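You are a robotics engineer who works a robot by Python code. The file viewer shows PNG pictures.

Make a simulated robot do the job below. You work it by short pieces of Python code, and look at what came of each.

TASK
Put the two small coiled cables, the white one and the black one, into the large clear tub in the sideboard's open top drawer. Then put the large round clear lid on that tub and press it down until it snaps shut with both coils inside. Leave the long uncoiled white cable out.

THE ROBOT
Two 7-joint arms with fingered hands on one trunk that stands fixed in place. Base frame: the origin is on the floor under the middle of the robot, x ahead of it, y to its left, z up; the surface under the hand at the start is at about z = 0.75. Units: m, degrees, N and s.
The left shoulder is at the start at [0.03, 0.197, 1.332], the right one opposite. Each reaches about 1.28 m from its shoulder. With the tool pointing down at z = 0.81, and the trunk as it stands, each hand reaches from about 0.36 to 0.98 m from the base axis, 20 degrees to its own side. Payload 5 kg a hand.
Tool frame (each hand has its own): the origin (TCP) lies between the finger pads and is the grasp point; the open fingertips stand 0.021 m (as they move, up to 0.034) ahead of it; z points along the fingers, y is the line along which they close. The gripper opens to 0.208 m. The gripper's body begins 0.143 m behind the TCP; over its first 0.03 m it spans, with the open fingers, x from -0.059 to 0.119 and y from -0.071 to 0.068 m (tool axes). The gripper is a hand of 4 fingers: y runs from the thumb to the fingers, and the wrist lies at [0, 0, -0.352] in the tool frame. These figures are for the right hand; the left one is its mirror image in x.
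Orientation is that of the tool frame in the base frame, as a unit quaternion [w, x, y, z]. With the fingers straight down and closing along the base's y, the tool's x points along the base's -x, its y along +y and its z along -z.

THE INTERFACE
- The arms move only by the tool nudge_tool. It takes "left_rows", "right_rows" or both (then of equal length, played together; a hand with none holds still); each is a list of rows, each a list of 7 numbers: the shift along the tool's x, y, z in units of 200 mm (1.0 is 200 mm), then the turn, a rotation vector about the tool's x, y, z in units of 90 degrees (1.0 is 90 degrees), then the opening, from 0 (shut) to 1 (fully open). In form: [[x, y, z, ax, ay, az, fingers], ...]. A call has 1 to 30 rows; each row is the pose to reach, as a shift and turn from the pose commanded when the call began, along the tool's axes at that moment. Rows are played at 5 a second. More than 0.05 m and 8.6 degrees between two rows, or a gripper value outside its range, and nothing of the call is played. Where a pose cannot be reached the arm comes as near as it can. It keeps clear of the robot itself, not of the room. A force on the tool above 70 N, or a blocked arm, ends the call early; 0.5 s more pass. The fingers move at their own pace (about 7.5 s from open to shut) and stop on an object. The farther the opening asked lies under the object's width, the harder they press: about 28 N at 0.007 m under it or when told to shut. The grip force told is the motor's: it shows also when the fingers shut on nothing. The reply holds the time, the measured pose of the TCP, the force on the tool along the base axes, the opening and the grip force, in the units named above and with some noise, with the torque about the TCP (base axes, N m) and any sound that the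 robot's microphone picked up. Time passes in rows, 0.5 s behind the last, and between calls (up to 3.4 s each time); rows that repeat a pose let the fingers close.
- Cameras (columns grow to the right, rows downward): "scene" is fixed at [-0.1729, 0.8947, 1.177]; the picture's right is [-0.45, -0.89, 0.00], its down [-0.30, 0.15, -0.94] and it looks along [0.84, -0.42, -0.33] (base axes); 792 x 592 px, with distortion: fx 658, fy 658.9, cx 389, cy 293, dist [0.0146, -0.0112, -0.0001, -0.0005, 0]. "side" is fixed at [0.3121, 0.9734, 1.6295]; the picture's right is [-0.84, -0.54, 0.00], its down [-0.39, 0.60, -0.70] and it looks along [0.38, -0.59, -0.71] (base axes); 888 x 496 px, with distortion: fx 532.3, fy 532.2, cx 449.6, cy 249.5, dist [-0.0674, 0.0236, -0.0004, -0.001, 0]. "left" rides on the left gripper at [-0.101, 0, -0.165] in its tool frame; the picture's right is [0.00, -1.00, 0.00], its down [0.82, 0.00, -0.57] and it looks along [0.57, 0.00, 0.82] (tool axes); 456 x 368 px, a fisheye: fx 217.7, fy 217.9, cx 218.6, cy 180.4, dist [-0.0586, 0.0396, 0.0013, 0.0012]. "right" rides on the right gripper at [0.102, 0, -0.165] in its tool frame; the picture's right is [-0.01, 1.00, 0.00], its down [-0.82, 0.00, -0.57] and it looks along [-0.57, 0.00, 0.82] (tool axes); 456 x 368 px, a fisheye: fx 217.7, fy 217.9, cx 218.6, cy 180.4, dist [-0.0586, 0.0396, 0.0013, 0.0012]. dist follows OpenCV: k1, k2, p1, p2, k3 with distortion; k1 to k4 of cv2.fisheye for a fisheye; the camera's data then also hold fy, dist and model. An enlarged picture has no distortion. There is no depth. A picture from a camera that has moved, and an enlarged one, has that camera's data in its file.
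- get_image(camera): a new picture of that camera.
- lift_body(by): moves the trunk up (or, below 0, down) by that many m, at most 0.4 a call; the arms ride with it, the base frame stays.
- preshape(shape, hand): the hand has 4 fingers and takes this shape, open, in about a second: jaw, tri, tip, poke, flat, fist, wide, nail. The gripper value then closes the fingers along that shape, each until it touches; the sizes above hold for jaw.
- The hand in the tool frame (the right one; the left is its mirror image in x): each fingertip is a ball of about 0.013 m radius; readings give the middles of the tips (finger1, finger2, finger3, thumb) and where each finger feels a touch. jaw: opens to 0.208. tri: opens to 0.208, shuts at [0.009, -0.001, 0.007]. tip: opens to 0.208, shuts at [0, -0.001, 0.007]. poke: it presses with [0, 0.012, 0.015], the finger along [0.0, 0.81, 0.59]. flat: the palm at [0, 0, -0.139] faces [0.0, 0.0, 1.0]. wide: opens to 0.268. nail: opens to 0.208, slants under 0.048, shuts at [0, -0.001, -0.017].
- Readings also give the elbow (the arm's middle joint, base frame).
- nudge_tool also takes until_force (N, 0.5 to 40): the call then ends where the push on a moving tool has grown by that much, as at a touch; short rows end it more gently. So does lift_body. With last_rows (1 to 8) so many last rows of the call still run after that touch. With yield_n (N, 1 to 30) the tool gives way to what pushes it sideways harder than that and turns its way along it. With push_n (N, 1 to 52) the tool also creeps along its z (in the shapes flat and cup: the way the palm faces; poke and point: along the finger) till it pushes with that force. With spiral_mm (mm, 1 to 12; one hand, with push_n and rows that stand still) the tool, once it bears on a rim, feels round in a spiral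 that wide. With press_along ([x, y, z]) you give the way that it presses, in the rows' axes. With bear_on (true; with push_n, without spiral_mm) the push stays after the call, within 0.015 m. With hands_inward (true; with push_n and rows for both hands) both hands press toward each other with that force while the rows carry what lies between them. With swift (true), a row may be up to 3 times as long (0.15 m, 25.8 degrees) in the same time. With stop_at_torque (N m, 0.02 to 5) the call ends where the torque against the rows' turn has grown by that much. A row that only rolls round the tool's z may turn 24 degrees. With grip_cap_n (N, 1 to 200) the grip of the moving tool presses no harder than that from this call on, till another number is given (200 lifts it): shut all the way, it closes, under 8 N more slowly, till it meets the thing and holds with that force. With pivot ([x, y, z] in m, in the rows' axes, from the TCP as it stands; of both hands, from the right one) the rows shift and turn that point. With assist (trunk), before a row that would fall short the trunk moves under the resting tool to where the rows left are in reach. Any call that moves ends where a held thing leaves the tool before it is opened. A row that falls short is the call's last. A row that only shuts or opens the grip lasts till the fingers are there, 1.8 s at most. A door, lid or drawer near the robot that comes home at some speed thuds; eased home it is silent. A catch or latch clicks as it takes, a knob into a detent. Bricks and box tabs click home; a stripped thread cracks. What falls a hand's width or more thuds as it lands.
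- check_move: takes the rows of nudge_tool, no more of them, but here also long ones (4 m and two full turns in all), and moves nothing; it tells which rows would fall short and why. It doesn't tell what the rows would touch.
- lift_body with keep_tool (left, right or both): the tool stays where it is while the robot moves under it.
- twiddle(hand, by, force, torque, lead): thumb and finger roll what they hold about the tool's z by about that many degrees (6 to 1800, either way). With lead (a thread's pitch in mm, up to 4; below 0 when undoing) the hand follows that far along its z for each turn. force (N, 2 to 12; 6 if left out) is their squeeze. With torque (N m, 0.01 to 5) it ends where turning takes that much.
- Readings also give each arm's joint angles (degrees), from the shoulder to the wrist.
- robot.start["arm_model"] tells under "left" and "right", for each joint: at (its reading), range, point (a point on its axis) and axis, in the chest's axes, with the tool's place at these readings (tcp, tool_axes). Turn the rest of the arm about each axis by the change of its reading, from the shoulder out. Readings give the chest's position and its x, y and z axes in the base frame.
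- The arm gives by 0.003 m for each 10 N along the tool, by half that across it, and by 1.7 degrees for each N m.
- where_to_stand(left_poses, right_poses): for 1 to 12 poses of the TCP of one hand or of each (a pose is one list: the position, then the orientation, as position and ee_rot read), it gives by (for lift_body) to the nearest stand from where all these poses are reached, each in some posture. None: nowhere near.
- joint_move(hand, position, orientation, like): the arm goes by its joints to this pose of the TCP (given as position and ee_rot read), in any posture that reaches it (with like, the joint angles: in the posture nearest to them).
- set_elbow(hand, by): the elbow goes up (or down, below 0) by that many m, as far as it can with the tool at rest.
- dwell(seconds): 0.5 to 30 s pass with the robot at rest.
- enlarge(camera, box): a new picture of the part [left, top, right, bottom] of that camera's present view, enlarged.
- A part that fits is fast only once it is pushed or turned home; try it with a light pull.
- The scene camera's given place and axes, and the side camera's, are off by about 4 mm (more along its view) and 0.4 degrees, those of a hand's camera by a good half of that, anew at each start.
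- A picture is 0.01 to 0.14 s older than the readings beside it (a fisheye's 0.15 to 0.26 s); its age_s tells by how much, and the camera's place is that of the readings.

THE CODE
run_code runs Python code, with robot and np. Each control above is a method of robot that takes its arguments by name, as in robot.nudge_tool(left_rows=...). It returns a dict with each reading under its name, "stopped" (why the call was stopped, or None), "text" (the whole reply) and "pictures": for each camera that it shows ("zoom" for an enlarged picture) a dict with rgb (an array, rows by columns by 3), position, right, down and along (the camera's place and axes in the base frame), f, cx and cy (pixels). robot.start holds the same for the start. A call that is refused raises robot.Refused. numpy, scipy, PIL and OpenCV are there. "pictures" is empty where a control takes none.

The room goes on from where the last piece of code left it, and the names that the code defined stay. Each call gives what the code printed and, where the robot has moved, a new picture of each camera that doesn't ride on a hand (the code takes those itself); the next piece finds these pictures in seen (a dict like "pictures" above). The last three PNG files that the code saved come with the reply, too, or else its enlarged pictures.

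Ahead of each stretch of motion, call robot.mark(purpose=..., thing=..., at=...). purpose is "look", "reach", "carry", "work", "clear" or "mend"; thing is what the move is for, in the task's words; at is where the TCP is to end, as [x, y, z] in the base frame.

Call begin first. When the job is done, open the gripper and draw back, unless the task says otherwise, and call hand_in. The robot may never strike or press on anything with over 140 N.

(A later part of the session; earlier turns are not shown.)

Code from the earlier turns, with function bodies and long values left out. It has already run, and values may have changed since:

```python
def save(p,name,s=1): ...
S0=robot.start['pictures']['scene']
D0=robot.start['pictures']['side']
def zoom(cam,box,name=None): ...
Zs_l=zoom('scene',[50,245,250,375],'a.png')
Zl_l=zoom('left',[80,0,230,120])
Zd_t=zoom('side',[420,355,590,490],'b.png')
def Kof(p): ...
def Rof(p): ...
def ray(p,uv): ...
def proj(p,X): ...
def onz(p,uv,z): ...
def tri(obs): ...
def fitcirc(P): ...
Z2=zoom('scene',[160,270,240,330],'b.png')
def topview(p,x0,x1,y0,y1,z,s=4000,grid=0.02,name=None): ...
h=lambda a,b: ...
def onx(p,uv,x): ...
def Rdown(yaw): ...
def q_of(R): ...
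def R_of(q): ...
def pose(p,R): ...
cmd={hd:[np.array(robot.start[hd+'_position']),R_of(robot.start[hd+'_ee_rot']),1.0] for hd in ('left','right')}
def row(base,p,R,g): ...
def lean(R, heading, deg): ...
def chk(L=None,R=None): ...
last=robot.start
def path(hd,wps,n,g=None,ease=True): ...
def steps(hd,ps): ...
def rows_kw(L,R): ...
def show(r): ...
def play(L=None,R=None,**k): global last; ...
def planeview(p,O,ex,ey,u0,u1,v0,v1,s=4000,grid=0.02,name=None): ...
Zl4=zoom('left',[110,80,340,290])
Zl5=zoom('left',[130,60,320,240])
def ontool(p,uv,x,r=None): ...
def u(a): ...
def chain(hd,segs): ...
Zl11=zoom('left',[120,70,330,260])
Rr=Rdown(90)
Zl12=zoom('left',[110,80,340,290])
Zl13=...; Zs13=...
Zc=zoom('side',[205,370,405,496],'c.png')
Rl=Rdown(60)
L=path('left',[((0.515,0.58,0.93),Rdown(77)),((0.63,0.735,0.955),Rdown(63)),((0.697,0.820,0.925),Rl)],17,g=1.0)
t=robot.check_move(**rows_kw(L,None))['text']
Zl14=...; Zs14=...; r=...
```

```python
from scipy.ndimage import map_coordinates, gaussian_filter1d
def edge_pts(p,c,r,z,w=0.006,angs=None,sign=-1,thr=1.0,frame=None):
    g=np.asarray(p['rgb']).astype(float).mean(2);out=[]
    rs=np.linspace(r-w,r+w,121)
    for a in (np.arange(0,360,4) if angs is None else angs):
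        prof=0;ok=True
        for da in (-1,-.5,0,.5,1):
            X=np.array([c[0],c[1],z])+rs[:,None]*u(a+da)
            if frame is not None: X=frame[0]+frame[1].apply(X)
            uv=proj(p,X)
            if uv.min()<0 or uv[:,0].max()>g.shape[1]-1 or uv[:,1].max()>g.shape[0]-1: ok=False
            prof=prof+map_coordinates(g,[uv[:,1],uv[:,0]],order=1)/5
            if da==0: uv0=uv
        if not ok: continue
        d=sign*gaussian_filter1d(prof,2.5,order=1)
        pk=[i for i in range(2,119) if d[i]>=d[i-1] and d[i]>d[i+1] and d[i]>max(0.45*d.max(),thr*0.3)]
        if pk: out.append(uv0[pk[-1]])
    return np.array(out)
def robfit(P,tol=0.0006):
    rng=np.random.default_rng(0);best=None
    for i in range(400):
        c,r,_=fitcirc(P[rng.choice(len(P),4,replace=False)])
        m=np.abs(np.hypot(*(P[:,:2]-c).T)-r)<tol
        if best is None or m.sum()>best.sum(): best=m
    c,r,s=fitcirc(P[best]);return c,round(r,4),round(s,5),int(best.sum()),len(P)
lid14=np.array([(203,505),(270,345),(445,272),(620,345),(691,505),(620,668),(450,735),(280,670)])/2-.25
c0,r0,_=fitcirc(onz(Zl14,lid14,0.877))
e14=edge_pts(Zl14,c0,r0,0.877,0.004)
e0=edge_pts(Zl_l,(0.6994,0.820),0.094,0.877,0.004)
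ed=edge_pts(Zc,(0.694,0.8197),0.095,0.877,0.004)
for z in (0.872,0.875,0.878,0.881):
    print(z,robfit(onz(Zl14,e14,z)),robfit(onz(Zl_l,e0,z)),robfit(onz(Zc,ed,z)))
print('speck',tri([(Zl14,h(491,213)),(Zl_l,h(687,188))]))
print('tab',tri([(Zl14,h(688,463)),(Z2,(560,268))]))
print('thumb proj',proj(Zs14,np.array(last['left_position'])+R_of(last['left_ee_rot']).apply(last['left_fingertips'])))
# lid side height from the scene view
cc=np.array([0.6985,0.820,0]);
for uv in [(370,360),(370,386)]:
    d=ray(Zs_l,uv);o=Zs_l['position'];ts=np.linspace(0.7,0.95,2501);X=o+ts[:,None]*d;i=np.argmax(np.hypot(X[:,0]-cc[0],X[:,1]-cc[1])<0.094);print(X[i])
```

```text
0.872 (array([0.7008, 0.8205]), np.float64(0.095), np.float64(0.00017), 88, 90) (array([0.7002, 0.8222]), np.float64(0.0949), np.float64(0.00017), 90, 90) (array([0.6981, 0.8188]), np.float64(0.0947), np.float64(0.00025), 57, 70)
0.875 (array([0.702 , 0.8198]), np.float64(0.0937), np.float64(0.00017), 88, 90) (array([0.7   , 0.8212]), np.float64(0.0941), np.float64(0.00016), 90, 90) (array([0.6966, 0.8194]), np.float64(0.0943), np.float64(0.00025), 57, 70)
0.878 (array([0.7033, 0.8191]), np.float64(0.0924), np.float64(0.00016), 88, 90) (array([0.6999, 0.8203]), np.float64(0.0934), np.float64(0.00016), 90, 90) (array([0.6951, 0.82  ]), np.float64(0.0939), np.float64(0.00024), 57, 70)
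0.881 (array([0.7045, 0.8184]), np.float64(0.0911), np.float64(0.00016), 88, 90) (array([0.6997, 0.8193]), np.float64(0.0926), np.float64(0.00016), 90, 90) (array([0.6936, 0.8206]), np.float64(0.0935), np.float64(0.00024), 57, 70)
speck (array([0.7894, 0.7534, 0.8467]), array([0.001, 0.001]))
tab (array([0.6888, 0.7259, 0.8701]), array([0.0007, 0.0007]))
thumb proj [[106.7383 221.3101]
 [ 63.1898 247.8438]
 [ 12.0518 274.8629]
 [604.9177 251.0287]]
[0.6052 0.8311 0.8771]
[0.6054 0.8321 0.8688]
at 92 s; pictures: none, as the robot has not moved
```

```python
def sync(hd='left'):
    cmd[hd]=[np.array(last[hd+'_position']),R_of(last[hd+'_ee_rot']),cmd[hd][2]]
sync()
L=path('left',[((0.701,0.820,0.878),Rl)],7,g=1.0)
r=play(L)
if not r['stopped'] and abs(r['left_ft_force'][2])<3 and abs(r['left_position'][2]-0.878)<0.003:
    p=cmd['left'][0]
    r=play([(p,Rl,0.80)]*4,grip_cap_n=12)
Zl15=zoom('left',[70,45,370,270]);save(Zl15,'b.png',2)
Zs15=zoom('scene',[30,220,260,375],'c.png')
```

```text
stopped: None
time: 94.7
left_position: [0.7009, 0.8208, 0.8771]
left_ee_rot: [0.002, 0.259, 0.966, -0.001]
left_ft_force: [0.3, 0.0, -0.5]
left_ft_torque: [0.0, 0.01, -0.02]
left_gripper_width: 0.2078
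left_finger_force: 0.1
left_shape: jaw
left_fingertips: [[-0.0373, 0.1168, 0.0076], [-0.0003, 0.1162, 0.008], [0.0369, 0.117, 0.0076], [0.0003, -0.1195, 0.0059]]
left_joint angles: [41.5, 69.4, -6.0, 26.9, -9.2, 69.8, 19.1]
left_elbow: [0.3738, 0.532, 1.3452]
left joints allow a turn about the tool's z of: [190.0, -160.0]
chest position: [0.0064, 0.0033, 1.3299]
stopped: None
time: 96.3
left_position: [0.7008, 0.8205, 0.8775]
left_ee_rot: [0.002, 0.259, 0.966, -0.001]
left_ft_force: [-0.5, 0.7, 0.3]
left_mean force: [0.12, 0.05, -0.04]
left_ft_torque: [0.0, 0.01, 0.0]
left_gripper_width: 0.1802
left_finger_force: 11.6
left_shape: jaw
left_fingertips: [[-0.0365, 0.0986, 0.0083], [0.0, 0.1051, 0.0076], [0.0381, 0.0989, 0.0087], [-0.0001, -0.1072, 0.0061]]
left_touch: [[-0.0338, 0.0885, 0.009], [0.0003, 0.0936, 0.0068], [0.0323, 0.0889, 0.0085], [0.0006, -0.095, 0.0046]]
left_joint angles: [41.5, 69.3, -6.0, 27.2, -9.2, 69.7, 19.2]
left_elbow: [0.3742, 0.5309, 1.3445]
left joints allow a turn about the tool's z of: [190.0, -160.0]
chest position: [0.0064, 0.0033, 1.3299]
at 96 s; pictures: scene, side, b.png, c.png
```

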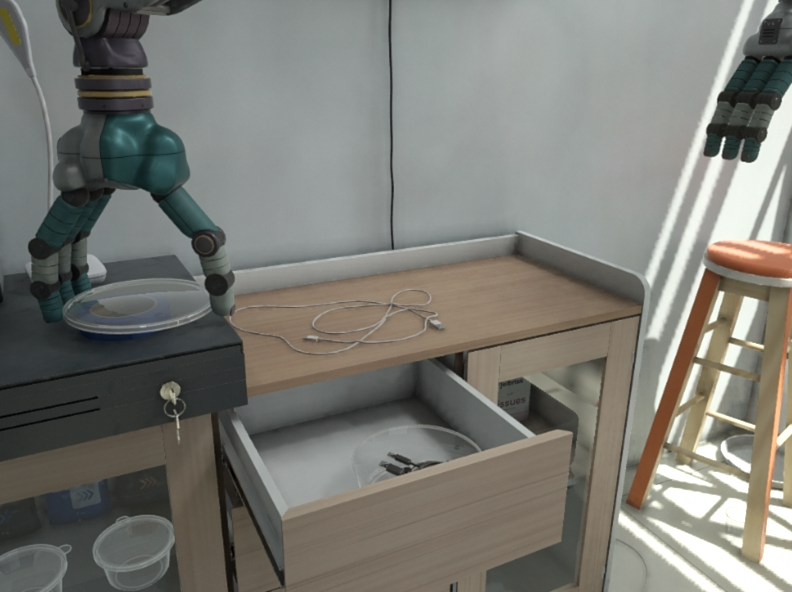

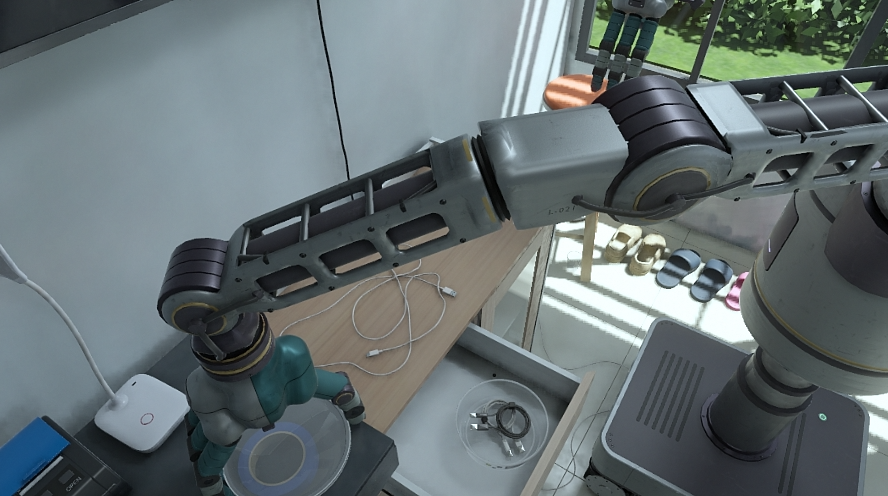

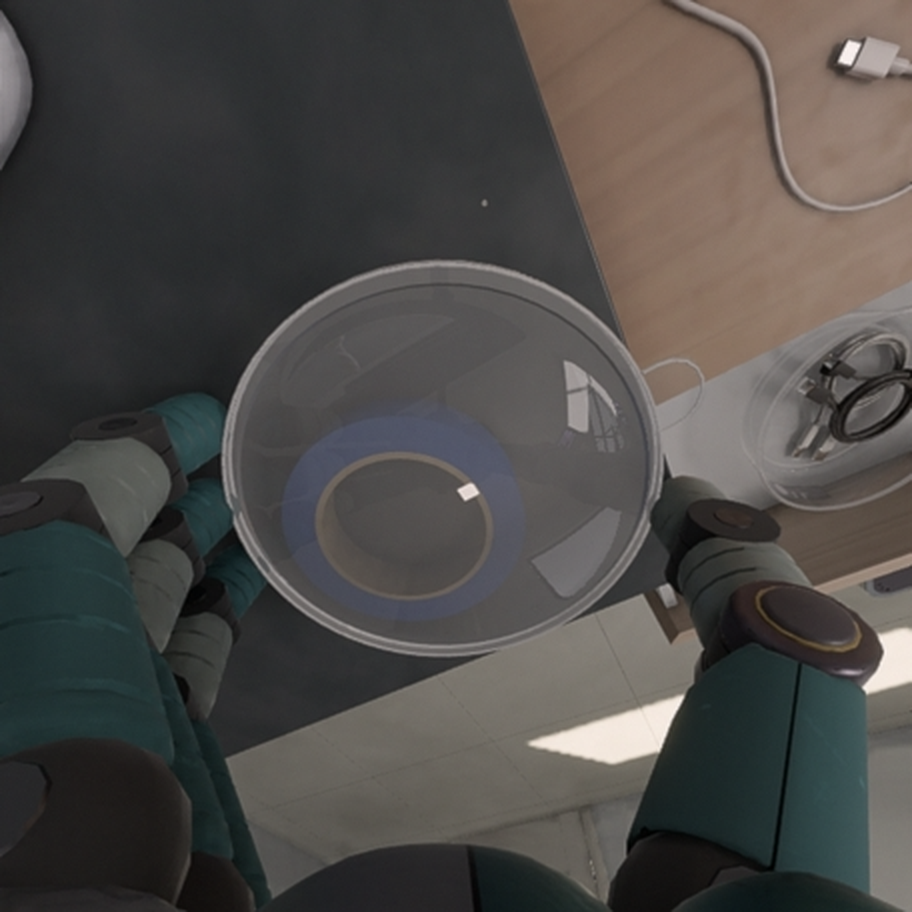

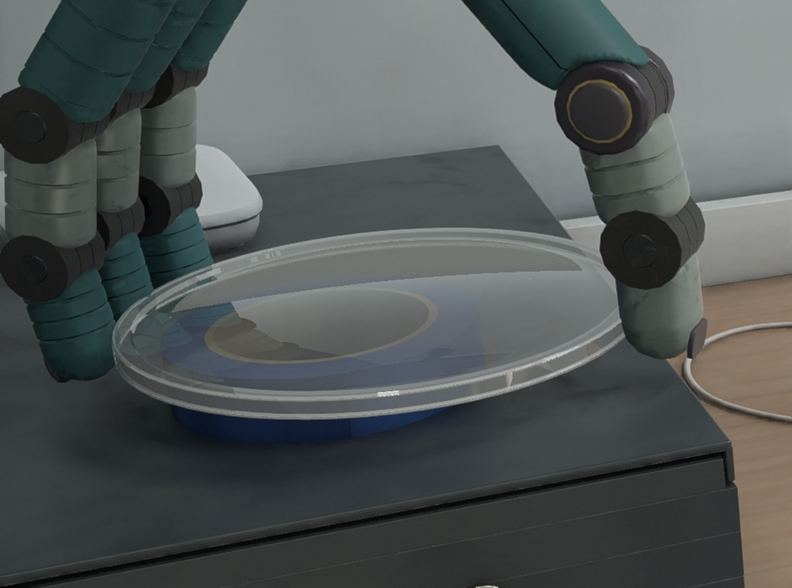

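```python
r15=last
robot.mark(purpose='carry',thing='large round clear lid',at=[0.491,0.516,0.678])
p=cmd['left'][0].copy()
L=path('left',[(p+[-0.002,-0.002,0.03],Rl),((0.65,0.745,0.93),Rl),((0.525,0.56,0.895),Rl),((0.499,0.517,0.80),Rl),((0.497,0.516,0.755),Rl)],26)
print(steps('left',L))
t=robot.check_move(**rows_kw(L,None))['text'];print(t)
if t.startswith('every row'):
    r=play(L)
    Zl16=zoom('left',[70,45,370,270]);save(Zl16,'b.png',2)
    Zs16=zoom('scene',[280,300,580,520],'c.png')
```

```text
(np.float64(0.03094357273708917), np.float64(0.0))
every row is in reach
left fingertips at the last pose, as now bent (base frame): [[0.577, 0.583, 0.745], [0.548, 0.607, 0.747], [0.513, 0.621, 0.746], [0.442, 0.424, 0.748]]
stopped: None
time: 102.6
left_position: [0.4957, 0.5158, 0.7542]
left_ee_rot: [-0.001, 0.258, 0.966, 0.001]
left_ft_force: [0.0, 0.2, -1.4]
left_ft_torque: [-0.06, 0.01, 0.0]
left_gripper_width: 0.1768
left_finger_force: 12.1
left_shape: jaw
left_fingertips: [[-0.0359, 0.0975, 0.0087], [-0.0002, 0.1049, 0.0072], [0.0375, 0.0984, 0.0089], [0.0, -0.1079, 0.0054]]
left_touch: [[-0.0341, 0.0866, 0.0085], [-0.0009, 0.0943, 0.0067], [0.033, 0.0873, 0.0093], [0.0013, -0.0947, 0.0044]]
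left_joint angles: [25.5, 49.3, -17.2, 109.3, -17.3, 11.1, 41.2]
left_elbow: [0.374, 0.4599, 1.5371]
left joints allow a turn about the tool's z of: [260.0, -210.0]
chest position: [0.0048, 0.001, 1.3304]
at 103 s; pictures: scene, side, b.png, c.png
```

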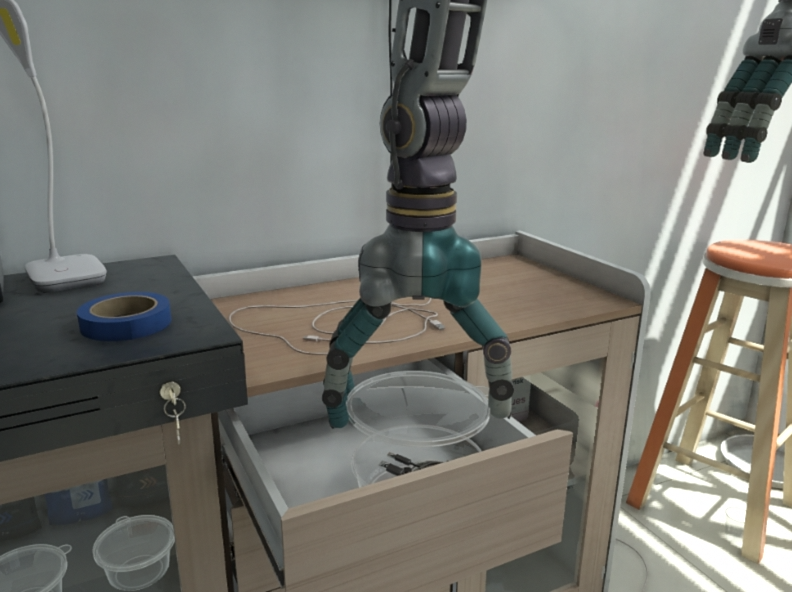

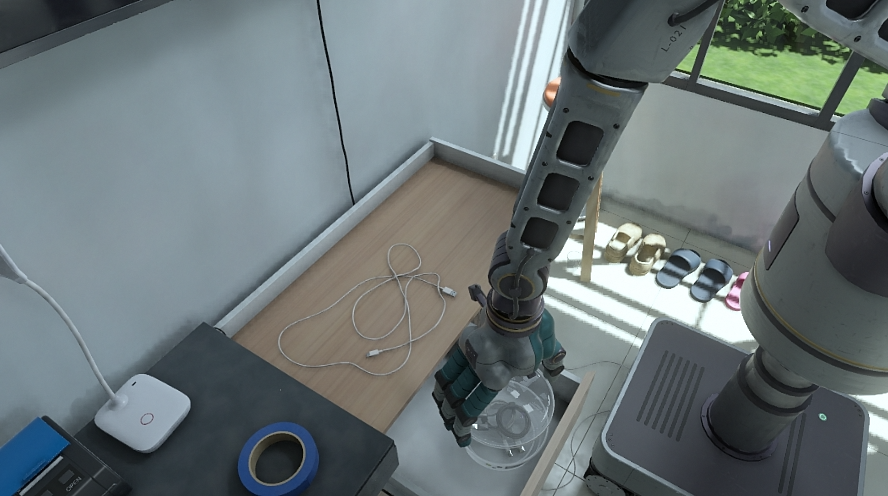

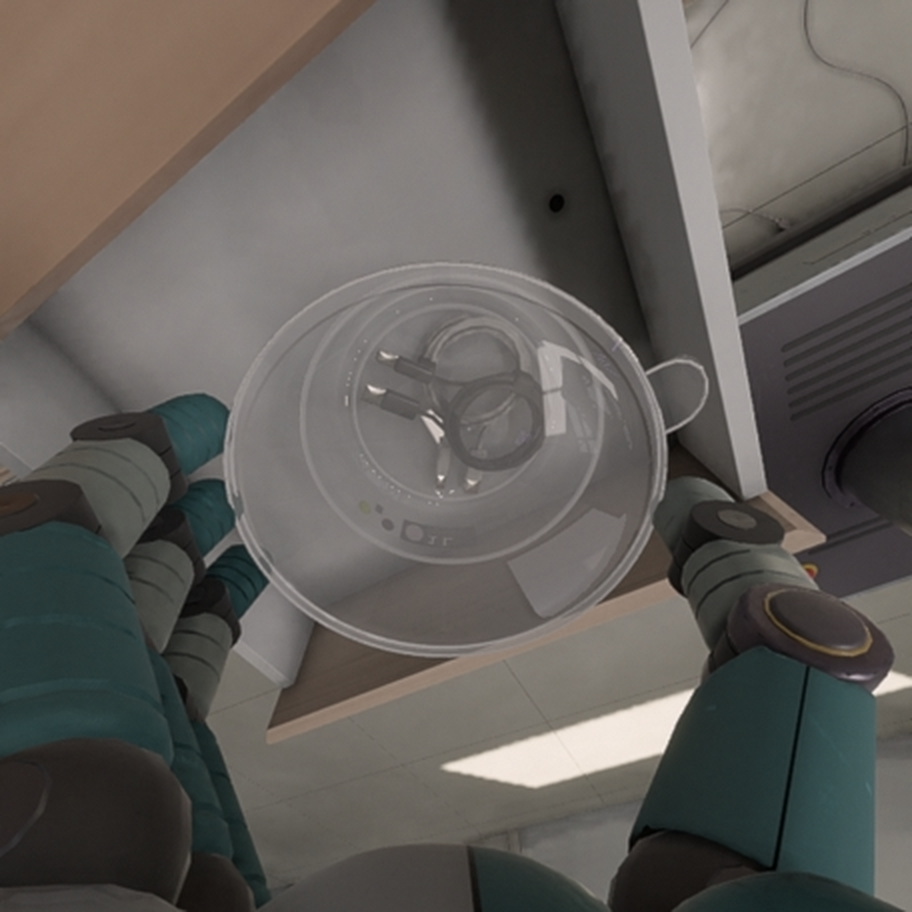

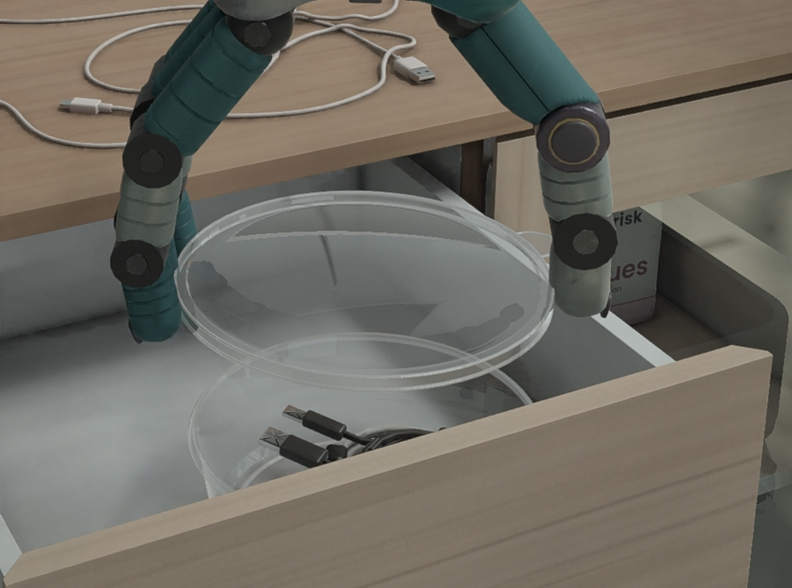

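```python
Zl17=zoom('left',[140,50,305,200]);save(Zl17,'a.png',2)
views={'Zl5':Zl5,'Zl11':Zl11,'Zl12':Zl12,'Zl13':Zl13,'Zl4':Zl4,'Zl17':Zl17}
E={k:edge_pts(v,(0.491,0.516),0.0895,0.67,0.006,thr=0.3) for k,v in views.items()}
for z in (0.666,0.668,0.670,0.672):
    print(z)
    for k,v in views.items(): print('  ',k,robfit(onz(v,E[k],z)))
pL=np.array(last['left_position'])
el=edge_pts(Zl16,pL[:2],0.094,pL[2]-0.003,0.005,thr=0.3)
for dz in (0.0,0.002,0.004,0.006):
    f=robfit(onz(Zl16,el,pL[2]-dz));print('lid',dz,f[0]-pL[:2],f[1:])
p15=np.array(r15['left_position']);e15=edge_pts(Zl15,p15[:2],0.094,p15[2]-0.003,0.005)
for dz in (0.0,0.002,0.004,0.006):
    f=robfit(onz(Zl15,e15,p15[2]-dz));print('lid15',dz,f[0]-p15[:2],f[1:])
```

```text
0.666
   Zl5 (array([0.4923, 0.5158]), np.float64(0.0905), np.float64(0.00031), 55, 79)
   Zl11 (array([0.4901, 0.5156]), np.float64(0.0905), np.float64(0.00025), 49, 69)
   Zl12 (array([0.4913, 0.516 ]), np.float64(0.0893), np.float64(0.00023), 59, 71)
   Zl13 (array([0.4896, 0.5175]), np.float64(0.0911), np.float64(0.00027), 80, 90)
   Zl4 (array([0.4954, 0.5167]), np.float64(0.088), np.float64(0.00012), 36, 78)
   Zl17 (array([0.4917, 0.5169]), np.float64(0.0906), np.float64(0.00028), 66, 90)
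0.668
   Zl5 (array([0.4931, 0.5157]), np.float64(0.0899), np.float64(0.00031), 55, 79)
   Zl11 (array([0.4909, 0.5156]), np.float64(0.0896), np.float64(0.00028), 50, 69)
   Zl12 (array([0.4925, 0.5161]), np.float64(0.088), np.float64(0.00019), 59, 71)
   Zl13 (array([0.4902, 0.5175]), np.float64(0.0905), np.float64(0.00027), 80, 90)
   Zl4 (array([0.4969, 0.5167]), np.float64(0.0868), np.float64(0.00011), 36, 78)
   Zl17 (array([0.4924, 0.5166]), np.float64(0.0898), np.float64(0.00027), 67, 90)
0.67
   Zl5 (array([0.494 , 0.5156]), np.float64(0.0893), np.float64(0.00031), 55, 79)
   Zl11 (array([0.4917, 0.5157]), np.float64(0.0888), np.float64(0.00028), 50, 69)
   Zl12 (array([0.4937, 0.5161]), np.float64(0.0867), np.float64(0.00021), 60, 71)
   Zl13 (array([0.4908, 0.5175]), np.float64(0.0899), np.float64(0.00027), 80, 90)
   Zl4 (array([0.4985, 0.5167]), np.float64(0.0855), np.float64(0.00011), 36, 78)
   Zl17 (array([0.4931, 0.5162]), np.float64(0.0891), np.float64(0.00027), 67, 90)
0.672
   Zl5 (array([0.4949, 0.5154]), np.float64(0.0887), np.float64(0.00031), 55, 79)
   Zl11 (array([0.4925, 0.5158]), np.float64(0.088), np.float64(0.00027), 50, 69)
   Zl12 (array([0.495 , 0.5162]), np.float64(0.0855), np.float64(0.00023), 61, 71)
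   Zl13 (array([0.4913, 0.5175]), np.float64(0.0893), np.float64(0.00026), 80, 90)
   Zl4 (array([0.5   , 0.5167]), np.float64(0.0843), np.float64(0.00011), 36, 78)
   Zl17 (array([0.4938, 0.5158]), np.float64(0.0884), np.float64(0.00027), 67, 90)
lid 0.0 [0.0023 0.0012] (np.float64(0.0927), np.float64(0.00033), 76, 90)
lid 0.002 [0.0012 0.0018] (np.float64(0.0938), np.float64(0.00033), 76, 90)
lid 0.004 [0.0002 0.0025] (np.float64(0.0949), np.float64(0.00034), 76, 90)
lid 0.006 [-0.0009  0.0031] (np.float64(0.0961), np.float64(0.00034), 76, 90)
lid15 0.0 [0.0035 0.0009] (np.float64(0.092), np.float64(0.0004), 73, 87)
lid15 0.002 [0.0024 0.0016] (np.float64(0.0931), np.float64(0.0004), 72, 87)
lid15 0.004 [0.0014 0.0022] (np.float64(0.0942), np.float64(0.00041), 72, 87)
lid15 0.006 [0.0004 0.0029] (np.float64(0.0954), np.float64(0.00041), 71, 87)
at 103 s; pictures: a.png
```

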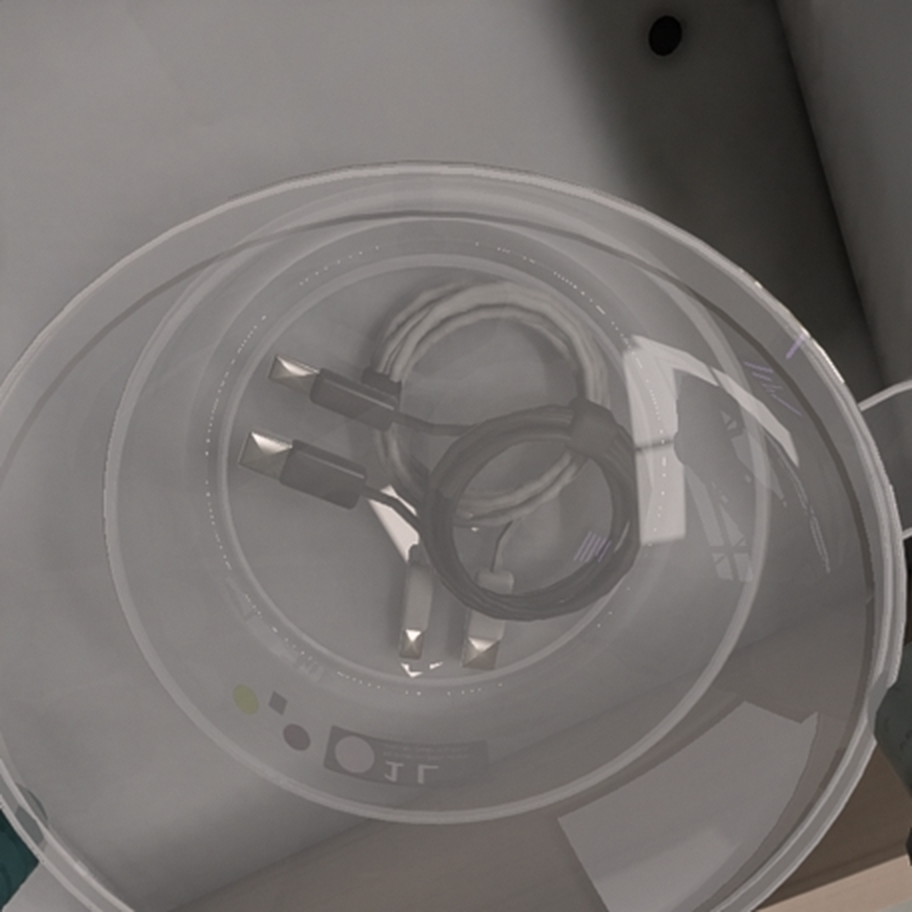

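```python
sync()
L=path('left',[((0.4925,0.515,0.715),Rl),((0.490,0.515,0.682),Rl)],8)
r=play(L)
Zl18=zoom('left',[95,55,345,265]);save(Zl18,'a.png',2)
Zs18=zoom('scene',[335,395,505,515],'b.png')
Zd18=zoom('side',[440,368,570,478],'c.png')
```

```text
stopped: None
time: 104.6
left_position: [0.4917, 0.5158, 0.6819]
left_ee_rot: [-0.001, 0.258, 0.966, 0.001]
left_ft_force: [0.2, 1.3, 0.2]
left_ft_torque: [0.0, -0.03, -0.01]
left_gripper_width: 0.1768
left_finger_force: 12.1
left_shape: jaw
left_fingertips: [[-0.0359, 0.0975, 0.0087], [-0.0002, 0.1049, 0.0072], [0.0375, 0.0984, 0.0089], [0.0, -0.1079, 0.0054]]
left_touch: [[-0.0334, 0.0873, 0.0089], [0.0007, 0.0935, 0.0065], [0.0326, 0.0882, 0.0086], [0.0012, -0.0957, 0.0045]]
left_joint angles: [27.8, 57.3, -16.8, 104.8, -16.7, 7.1, 40.7]
left_elbow: [0.4017, 0.4674, 1.4709]
left joints allow a turn about the tool's z of: [260.0, -210.0]
chest position: [0.0048, 0.0011, 1.3304]
at 105 s; pictures: scene, side, a.png, b.png, c.png
```

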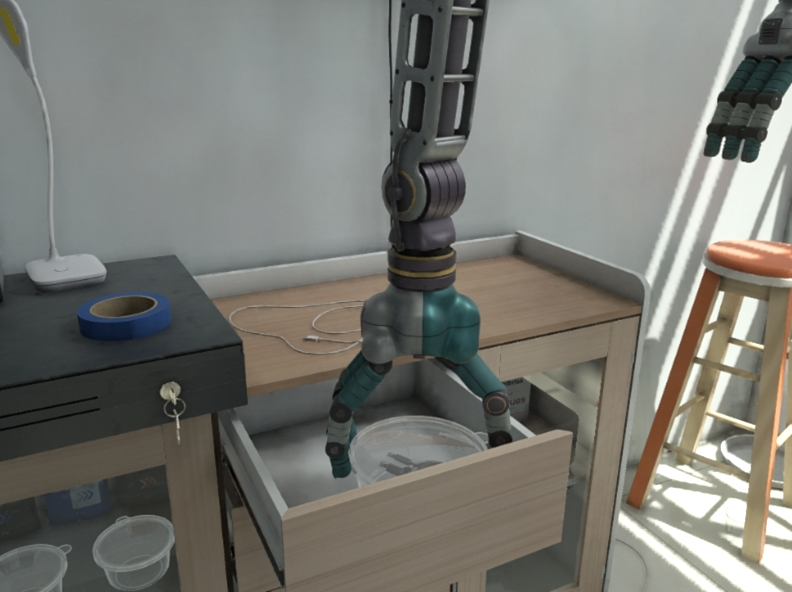

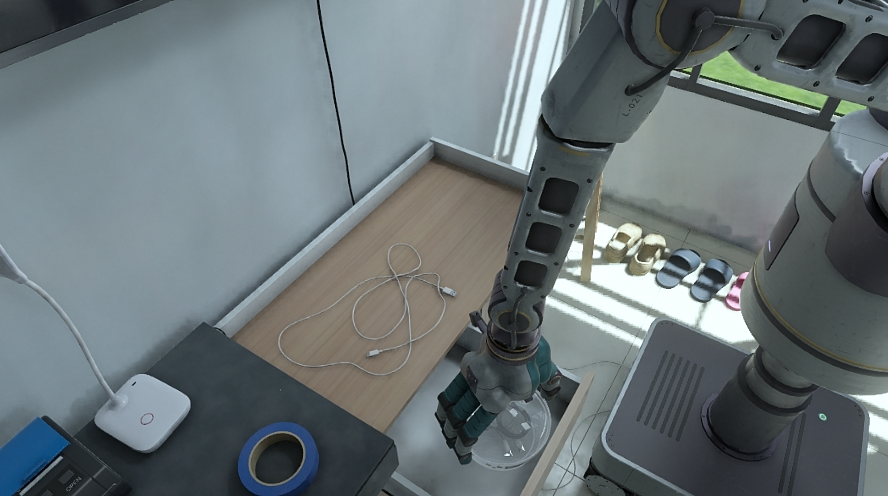

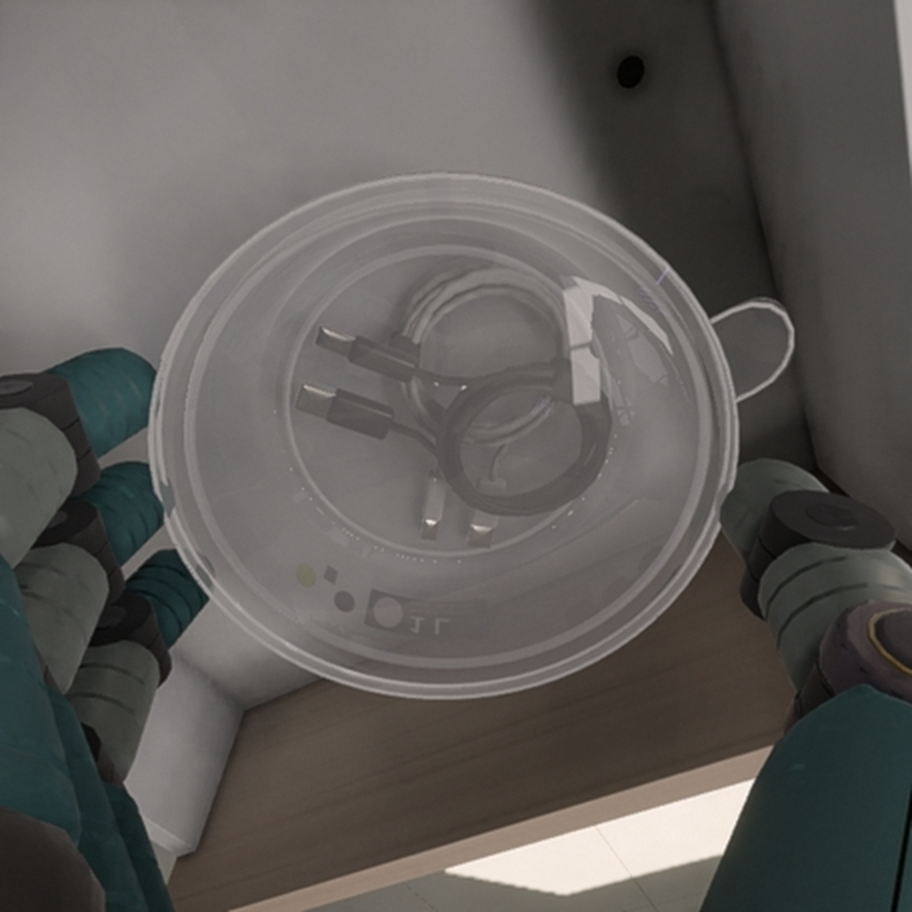

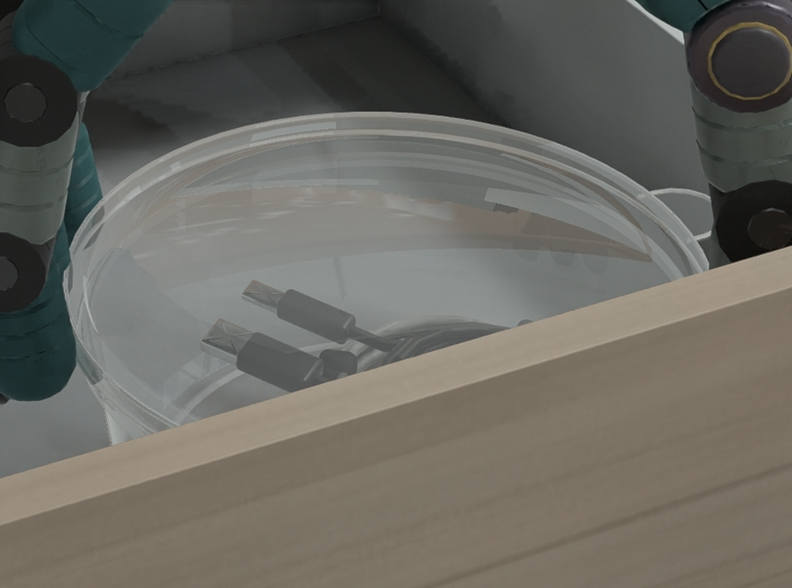

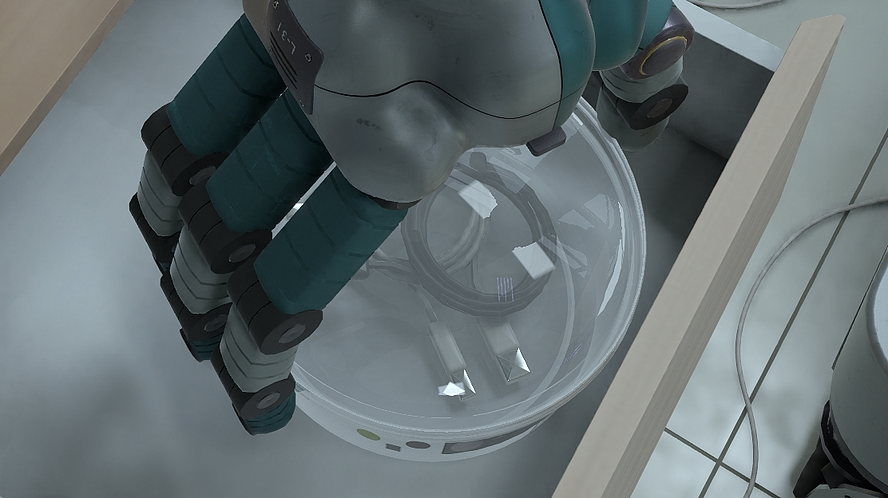

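```python
pL=np.array(last['left_position'])
el=edge_pts(Zl18,pL[:2]+[0.001,0.002],0.094,pL[2]-0.002,0.003,thr=0.3)
for dz in (0.001,0.002,0.003,0.004): print('lid',dz,robfit(onz(Zl18,el,pL[2]-dz)))
tub18=np.array([(183,430),(712,440),(445,669),(230,566),(660,575),(320,642),(570,643),(215,325),(680,332)])/2-.25
et=edge_pts(Zl18,(0.491,0.5165),0.0905,0.666,0.003,thr=0.3,angs=np.arange(20,280,3))
for z in (0.664,0.665,0.666,0.667): print('tub',z,fitcirc(onz(Zl18,tub18,z)),robfit(onz(Zl18,et,z)))
# fixed cameras: lid's top edge now against the bare rim before
es=edge_pts(Zs13,(0.4882,0.519),0.09,0.67,0.006,angs=np.arange(-90,60,3),thr=0.3)
esl=edge_pts(Zs18,(0.4882,0.519),0.0935,0.682,0.006,angs=np.arange(-80,40,3),thr=0.3)
for z in (0.666,0.668,0.670): print('scene tub',z,robfit(onz(Zs13,es,z)))
for z in (0.680,0.682,0.684): print('scene lid',z,robfit(onz(Zs18,esl,z)))
print('side tub right edge',onz(Zd_t,(601,255),0.668),'lid right edge',onz(Zd18,(646,250),0.681))
```

```text
lid 0.001 (array([0.4935, 0.5159]), np.float64(0.0927), np.float64(0.00032), 86, 90)
lid 0.002 (array([0.493 , 0.5163]), np.float64(0.0933), np.float64(0.00032), 86, 90)
lid 0.003 (array([0.4925, 0.5166]), np.float64(0.0938), np.float64(0.00032), 86, 90)
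lid 0.004 (array([0.4919, 0.5169]), np.float64(0.0944), np.float64(0.00032), 86, 90)
tub 0.664 (array([0.4896, 0.5167]), np.float64(0.08997624901446982), np.float64(0.0005701022803359199)) (array([0.4909, 0.5162]), np.float64(0.0899), np.float64(0.00022), 83, 85)
tub 0.665 (array([0.4901, 0.5164]), np.float64(0.08947996523612346), np.float64(0.000566957755899446)) (array([0.4914, 0.5159]), np.float64(0.0894), np.float64(0.00022), 83, 85)
tub 0.666 (array([0.4905, 0.5162]), np.float64(0.08898368145777531), np.float64(0.0005638132314629403)) (array([0.4919, 0.5156]), np.float64(0.0889), np.float64(0.00022), 83, 85)
tub 0.667 (array([0.491 , 0.5159]), np.float64(0.08848739767942787), np.float64(0.0005606687070264458)) (array([0.4924, 0.5153]), np.float64(0.0884), np.float64(0.00022), 83, 85)
scene tub 0.666 (array([0.4945, 0.5159]), np.float64(0.0899), np.float64(0.0001), 44, 50)
scene tub 0.668 (array([0.4919, 0.5174]), np.float64(0.0895), np.float64(0.0001), 44, 50)
scene tub 0.67 (array([0.4893, 0.5189]), np.float64(0.0892), np.float64(0.0001), 44, 50)
scene lid 0.68 (array([0.4924, 0.5192]), np.float64(0.0942), np.float64(0.00013), 39, 40)
scene lid 0.682 (array([0.4897, 0.5207]), np.float64(0.0938), np.float64(0.00013), 39, 40)
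scene lid 0.684 (array([0.487 , 0.5222]), np.float64(0.0934), np.float64(0.00013), 39, 40)
side tub right edge [0.4033 0.4758 0.668 ] lid right edge [0.4002 0.4782 0.681 ]
at 105 s; pictures: none, as the robot has not moved
```

```python
p=cmd['left'][0].copy();Rk=cmd['left'][1]
L=[(p+[-0.0008,-0.0008,-dz],Rk,0.80) for dz in np.arange(0.002,0.0181,0.002)]
r=play(L,until_force=4)
Zl19=zoom('left',[95,55,345,265]);save(Zl19,'a.png',2)
Zs19=zoom('scene',[335,395,505,515],'b.png')
Zd19=zoom('side',[440,368,570,478],'c.png')
```

```text
stopped: stopped in row 7 (left hand): the force on the tool changed by as much as was asked; the commanded pose now lies on the row's line, as far along as the tool got
time: 106.5
left_position: [0.4896, 0.514, 0.6737]
left_ee_rot: [0.0, 0.258, 0.966, -0.001]
left_ft_force: [0.2, 0.6, 1.2]
left_ft_torque: [-0.08, 0.01, 0.04]
left_gripper_width: 0.1768
left_finger_force: 12.3
left_shape: jaw
left_fingertips: [[-0.0359, 0.0975, 0.0087], [-0.0002, 0.1049, 0.0072], [0.0375, 0.0984, 0.0089], [0.0, -0.1079, 0.0054]]
left_touch: [[-0.0335, 0.0879, 0.009], [0.0004, 0.094, 0.0069], [0.0328, 0.0878, 0.0086], [0.0011, -0.0947, 0.0044]]
left_joint angles: [28.2, 58.2, -16.7, 104.4, -16.6, 6.8, 40.6]
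left_elbow: [0.4029, 0.4732, 1.4596]
left joints allow a turn about the tool's z of: [260.0, -210.0]
chest position: [0.0048, 0.001, 1.3304]
heard: snap
stopped in row 7 (left hand): the force on the tool changed by as much as was asked; the commanded pose now lies on the row's line, as far along as the tool got
at 106 s; pictures: scene, side, a.png, b.png, c.png
```

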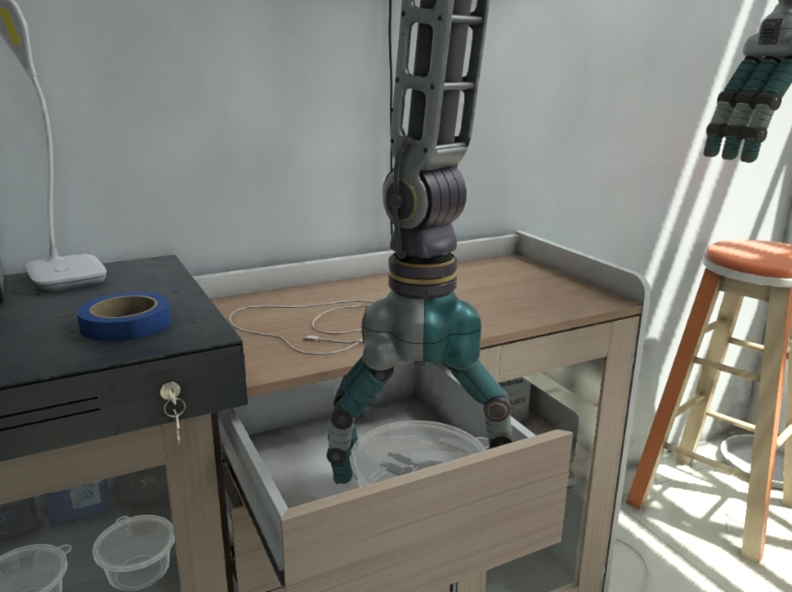

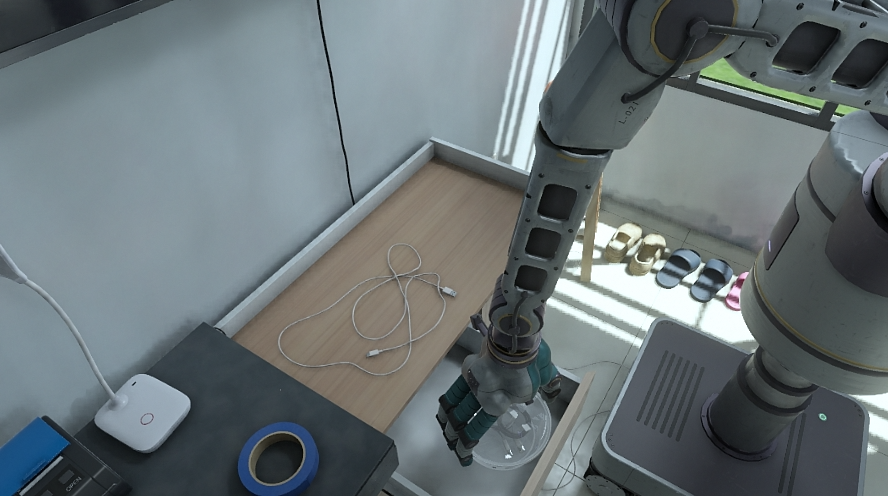

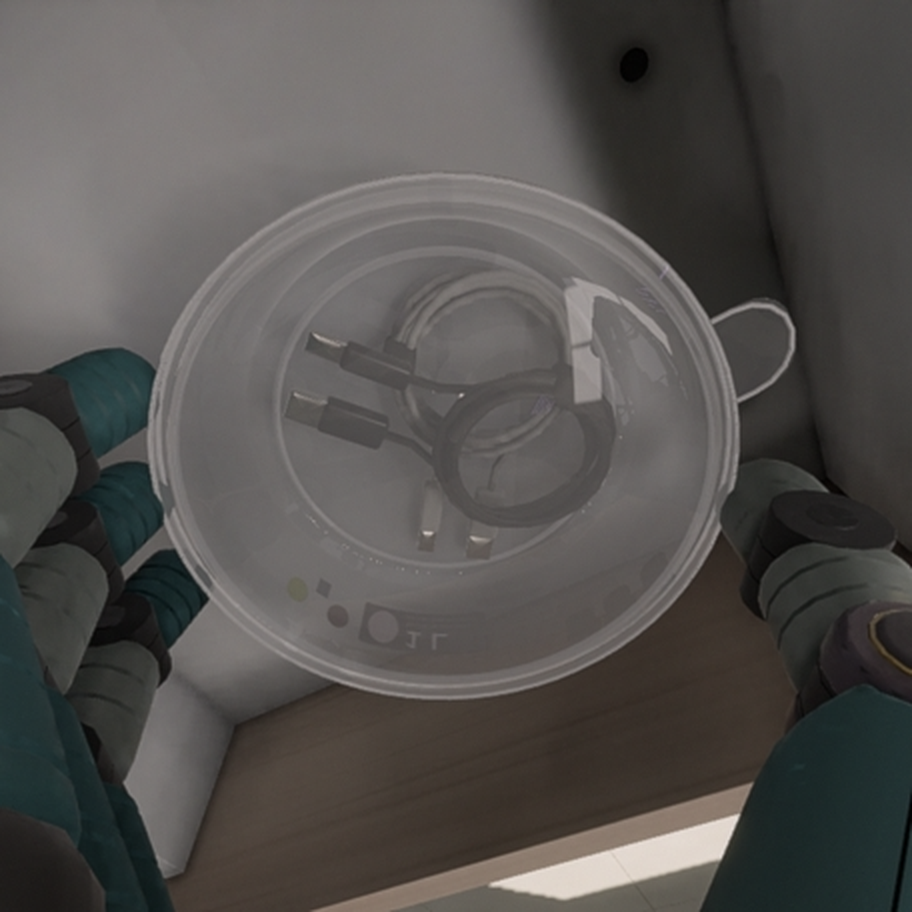

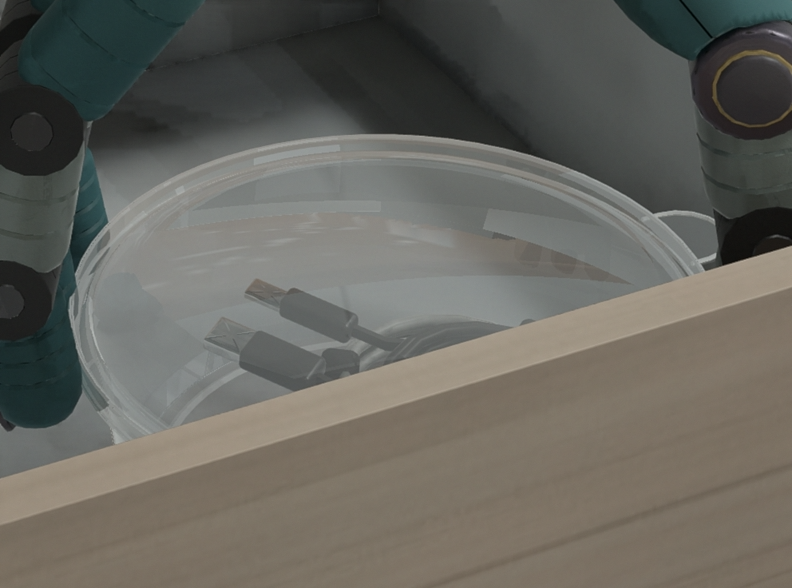

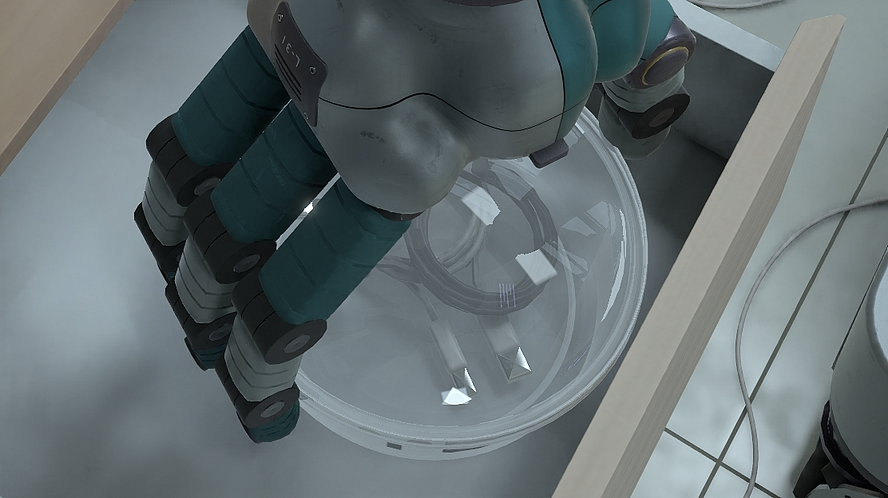

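```python
p=cmd['left'][0].copy();Rk=cmd['left'][1]
robot.mark(purpose='work',thing='large round clear lid',at=[p[0],p[1],0.669])
r=play([(p,Rk,0.80)]*8,push_n=18,grip_cap_n=26)
Zl20=zoom('left',[95,55,345,265]);save(Zl20,'a.png',2)
Zs20=zoom('scene',[335,395,505,515],'b.png')
Zd20=zoom('side',[440,368,570,478],'c.png')
```

```text
stopped: None
time: 108.2
left_position: [0.4897, 0.5137, 0.6715]
left_ee_rot: [0.0, 0.259, 0.966, 0.0]
left_ft_force: [0.1, 1.7, 17.9]
left_mean force: [0.33, 1.02, 14.8]
left_ft_torque: [-0.09, 0.09, 0.09]
left_gripper_width: 0.1736
left_finger_force: 25.9
left_shape: jaw
left_fingertips: [[-0.0367, 0.0965, 0.0091], [0.0002, 0.103, 0.0072], [0.0365, 0.0978, 0.0092], [0.0003, -0.1062, 0.005]]
left_touch: [[-0.0337, 0.0868, 0.0077], [0.0003, 0.0924, 0.0061], [0.0336, 0.0872, 0.008], [0.0005, -0.095, 0.0023]]
left_joint angles: [28.4, 58.6, -16.6, 104.0, -16.6, 6.7, 40.4]
left_elbow: [0.4029, 0.471, 1.4571]
left joints allow a turn about the tool's z of: [260.0, -210.0]
chest position: [0.005, 0.0004, 1.332]
at 108 s; pictures: scene, side, a.png, b.png, c.png
```

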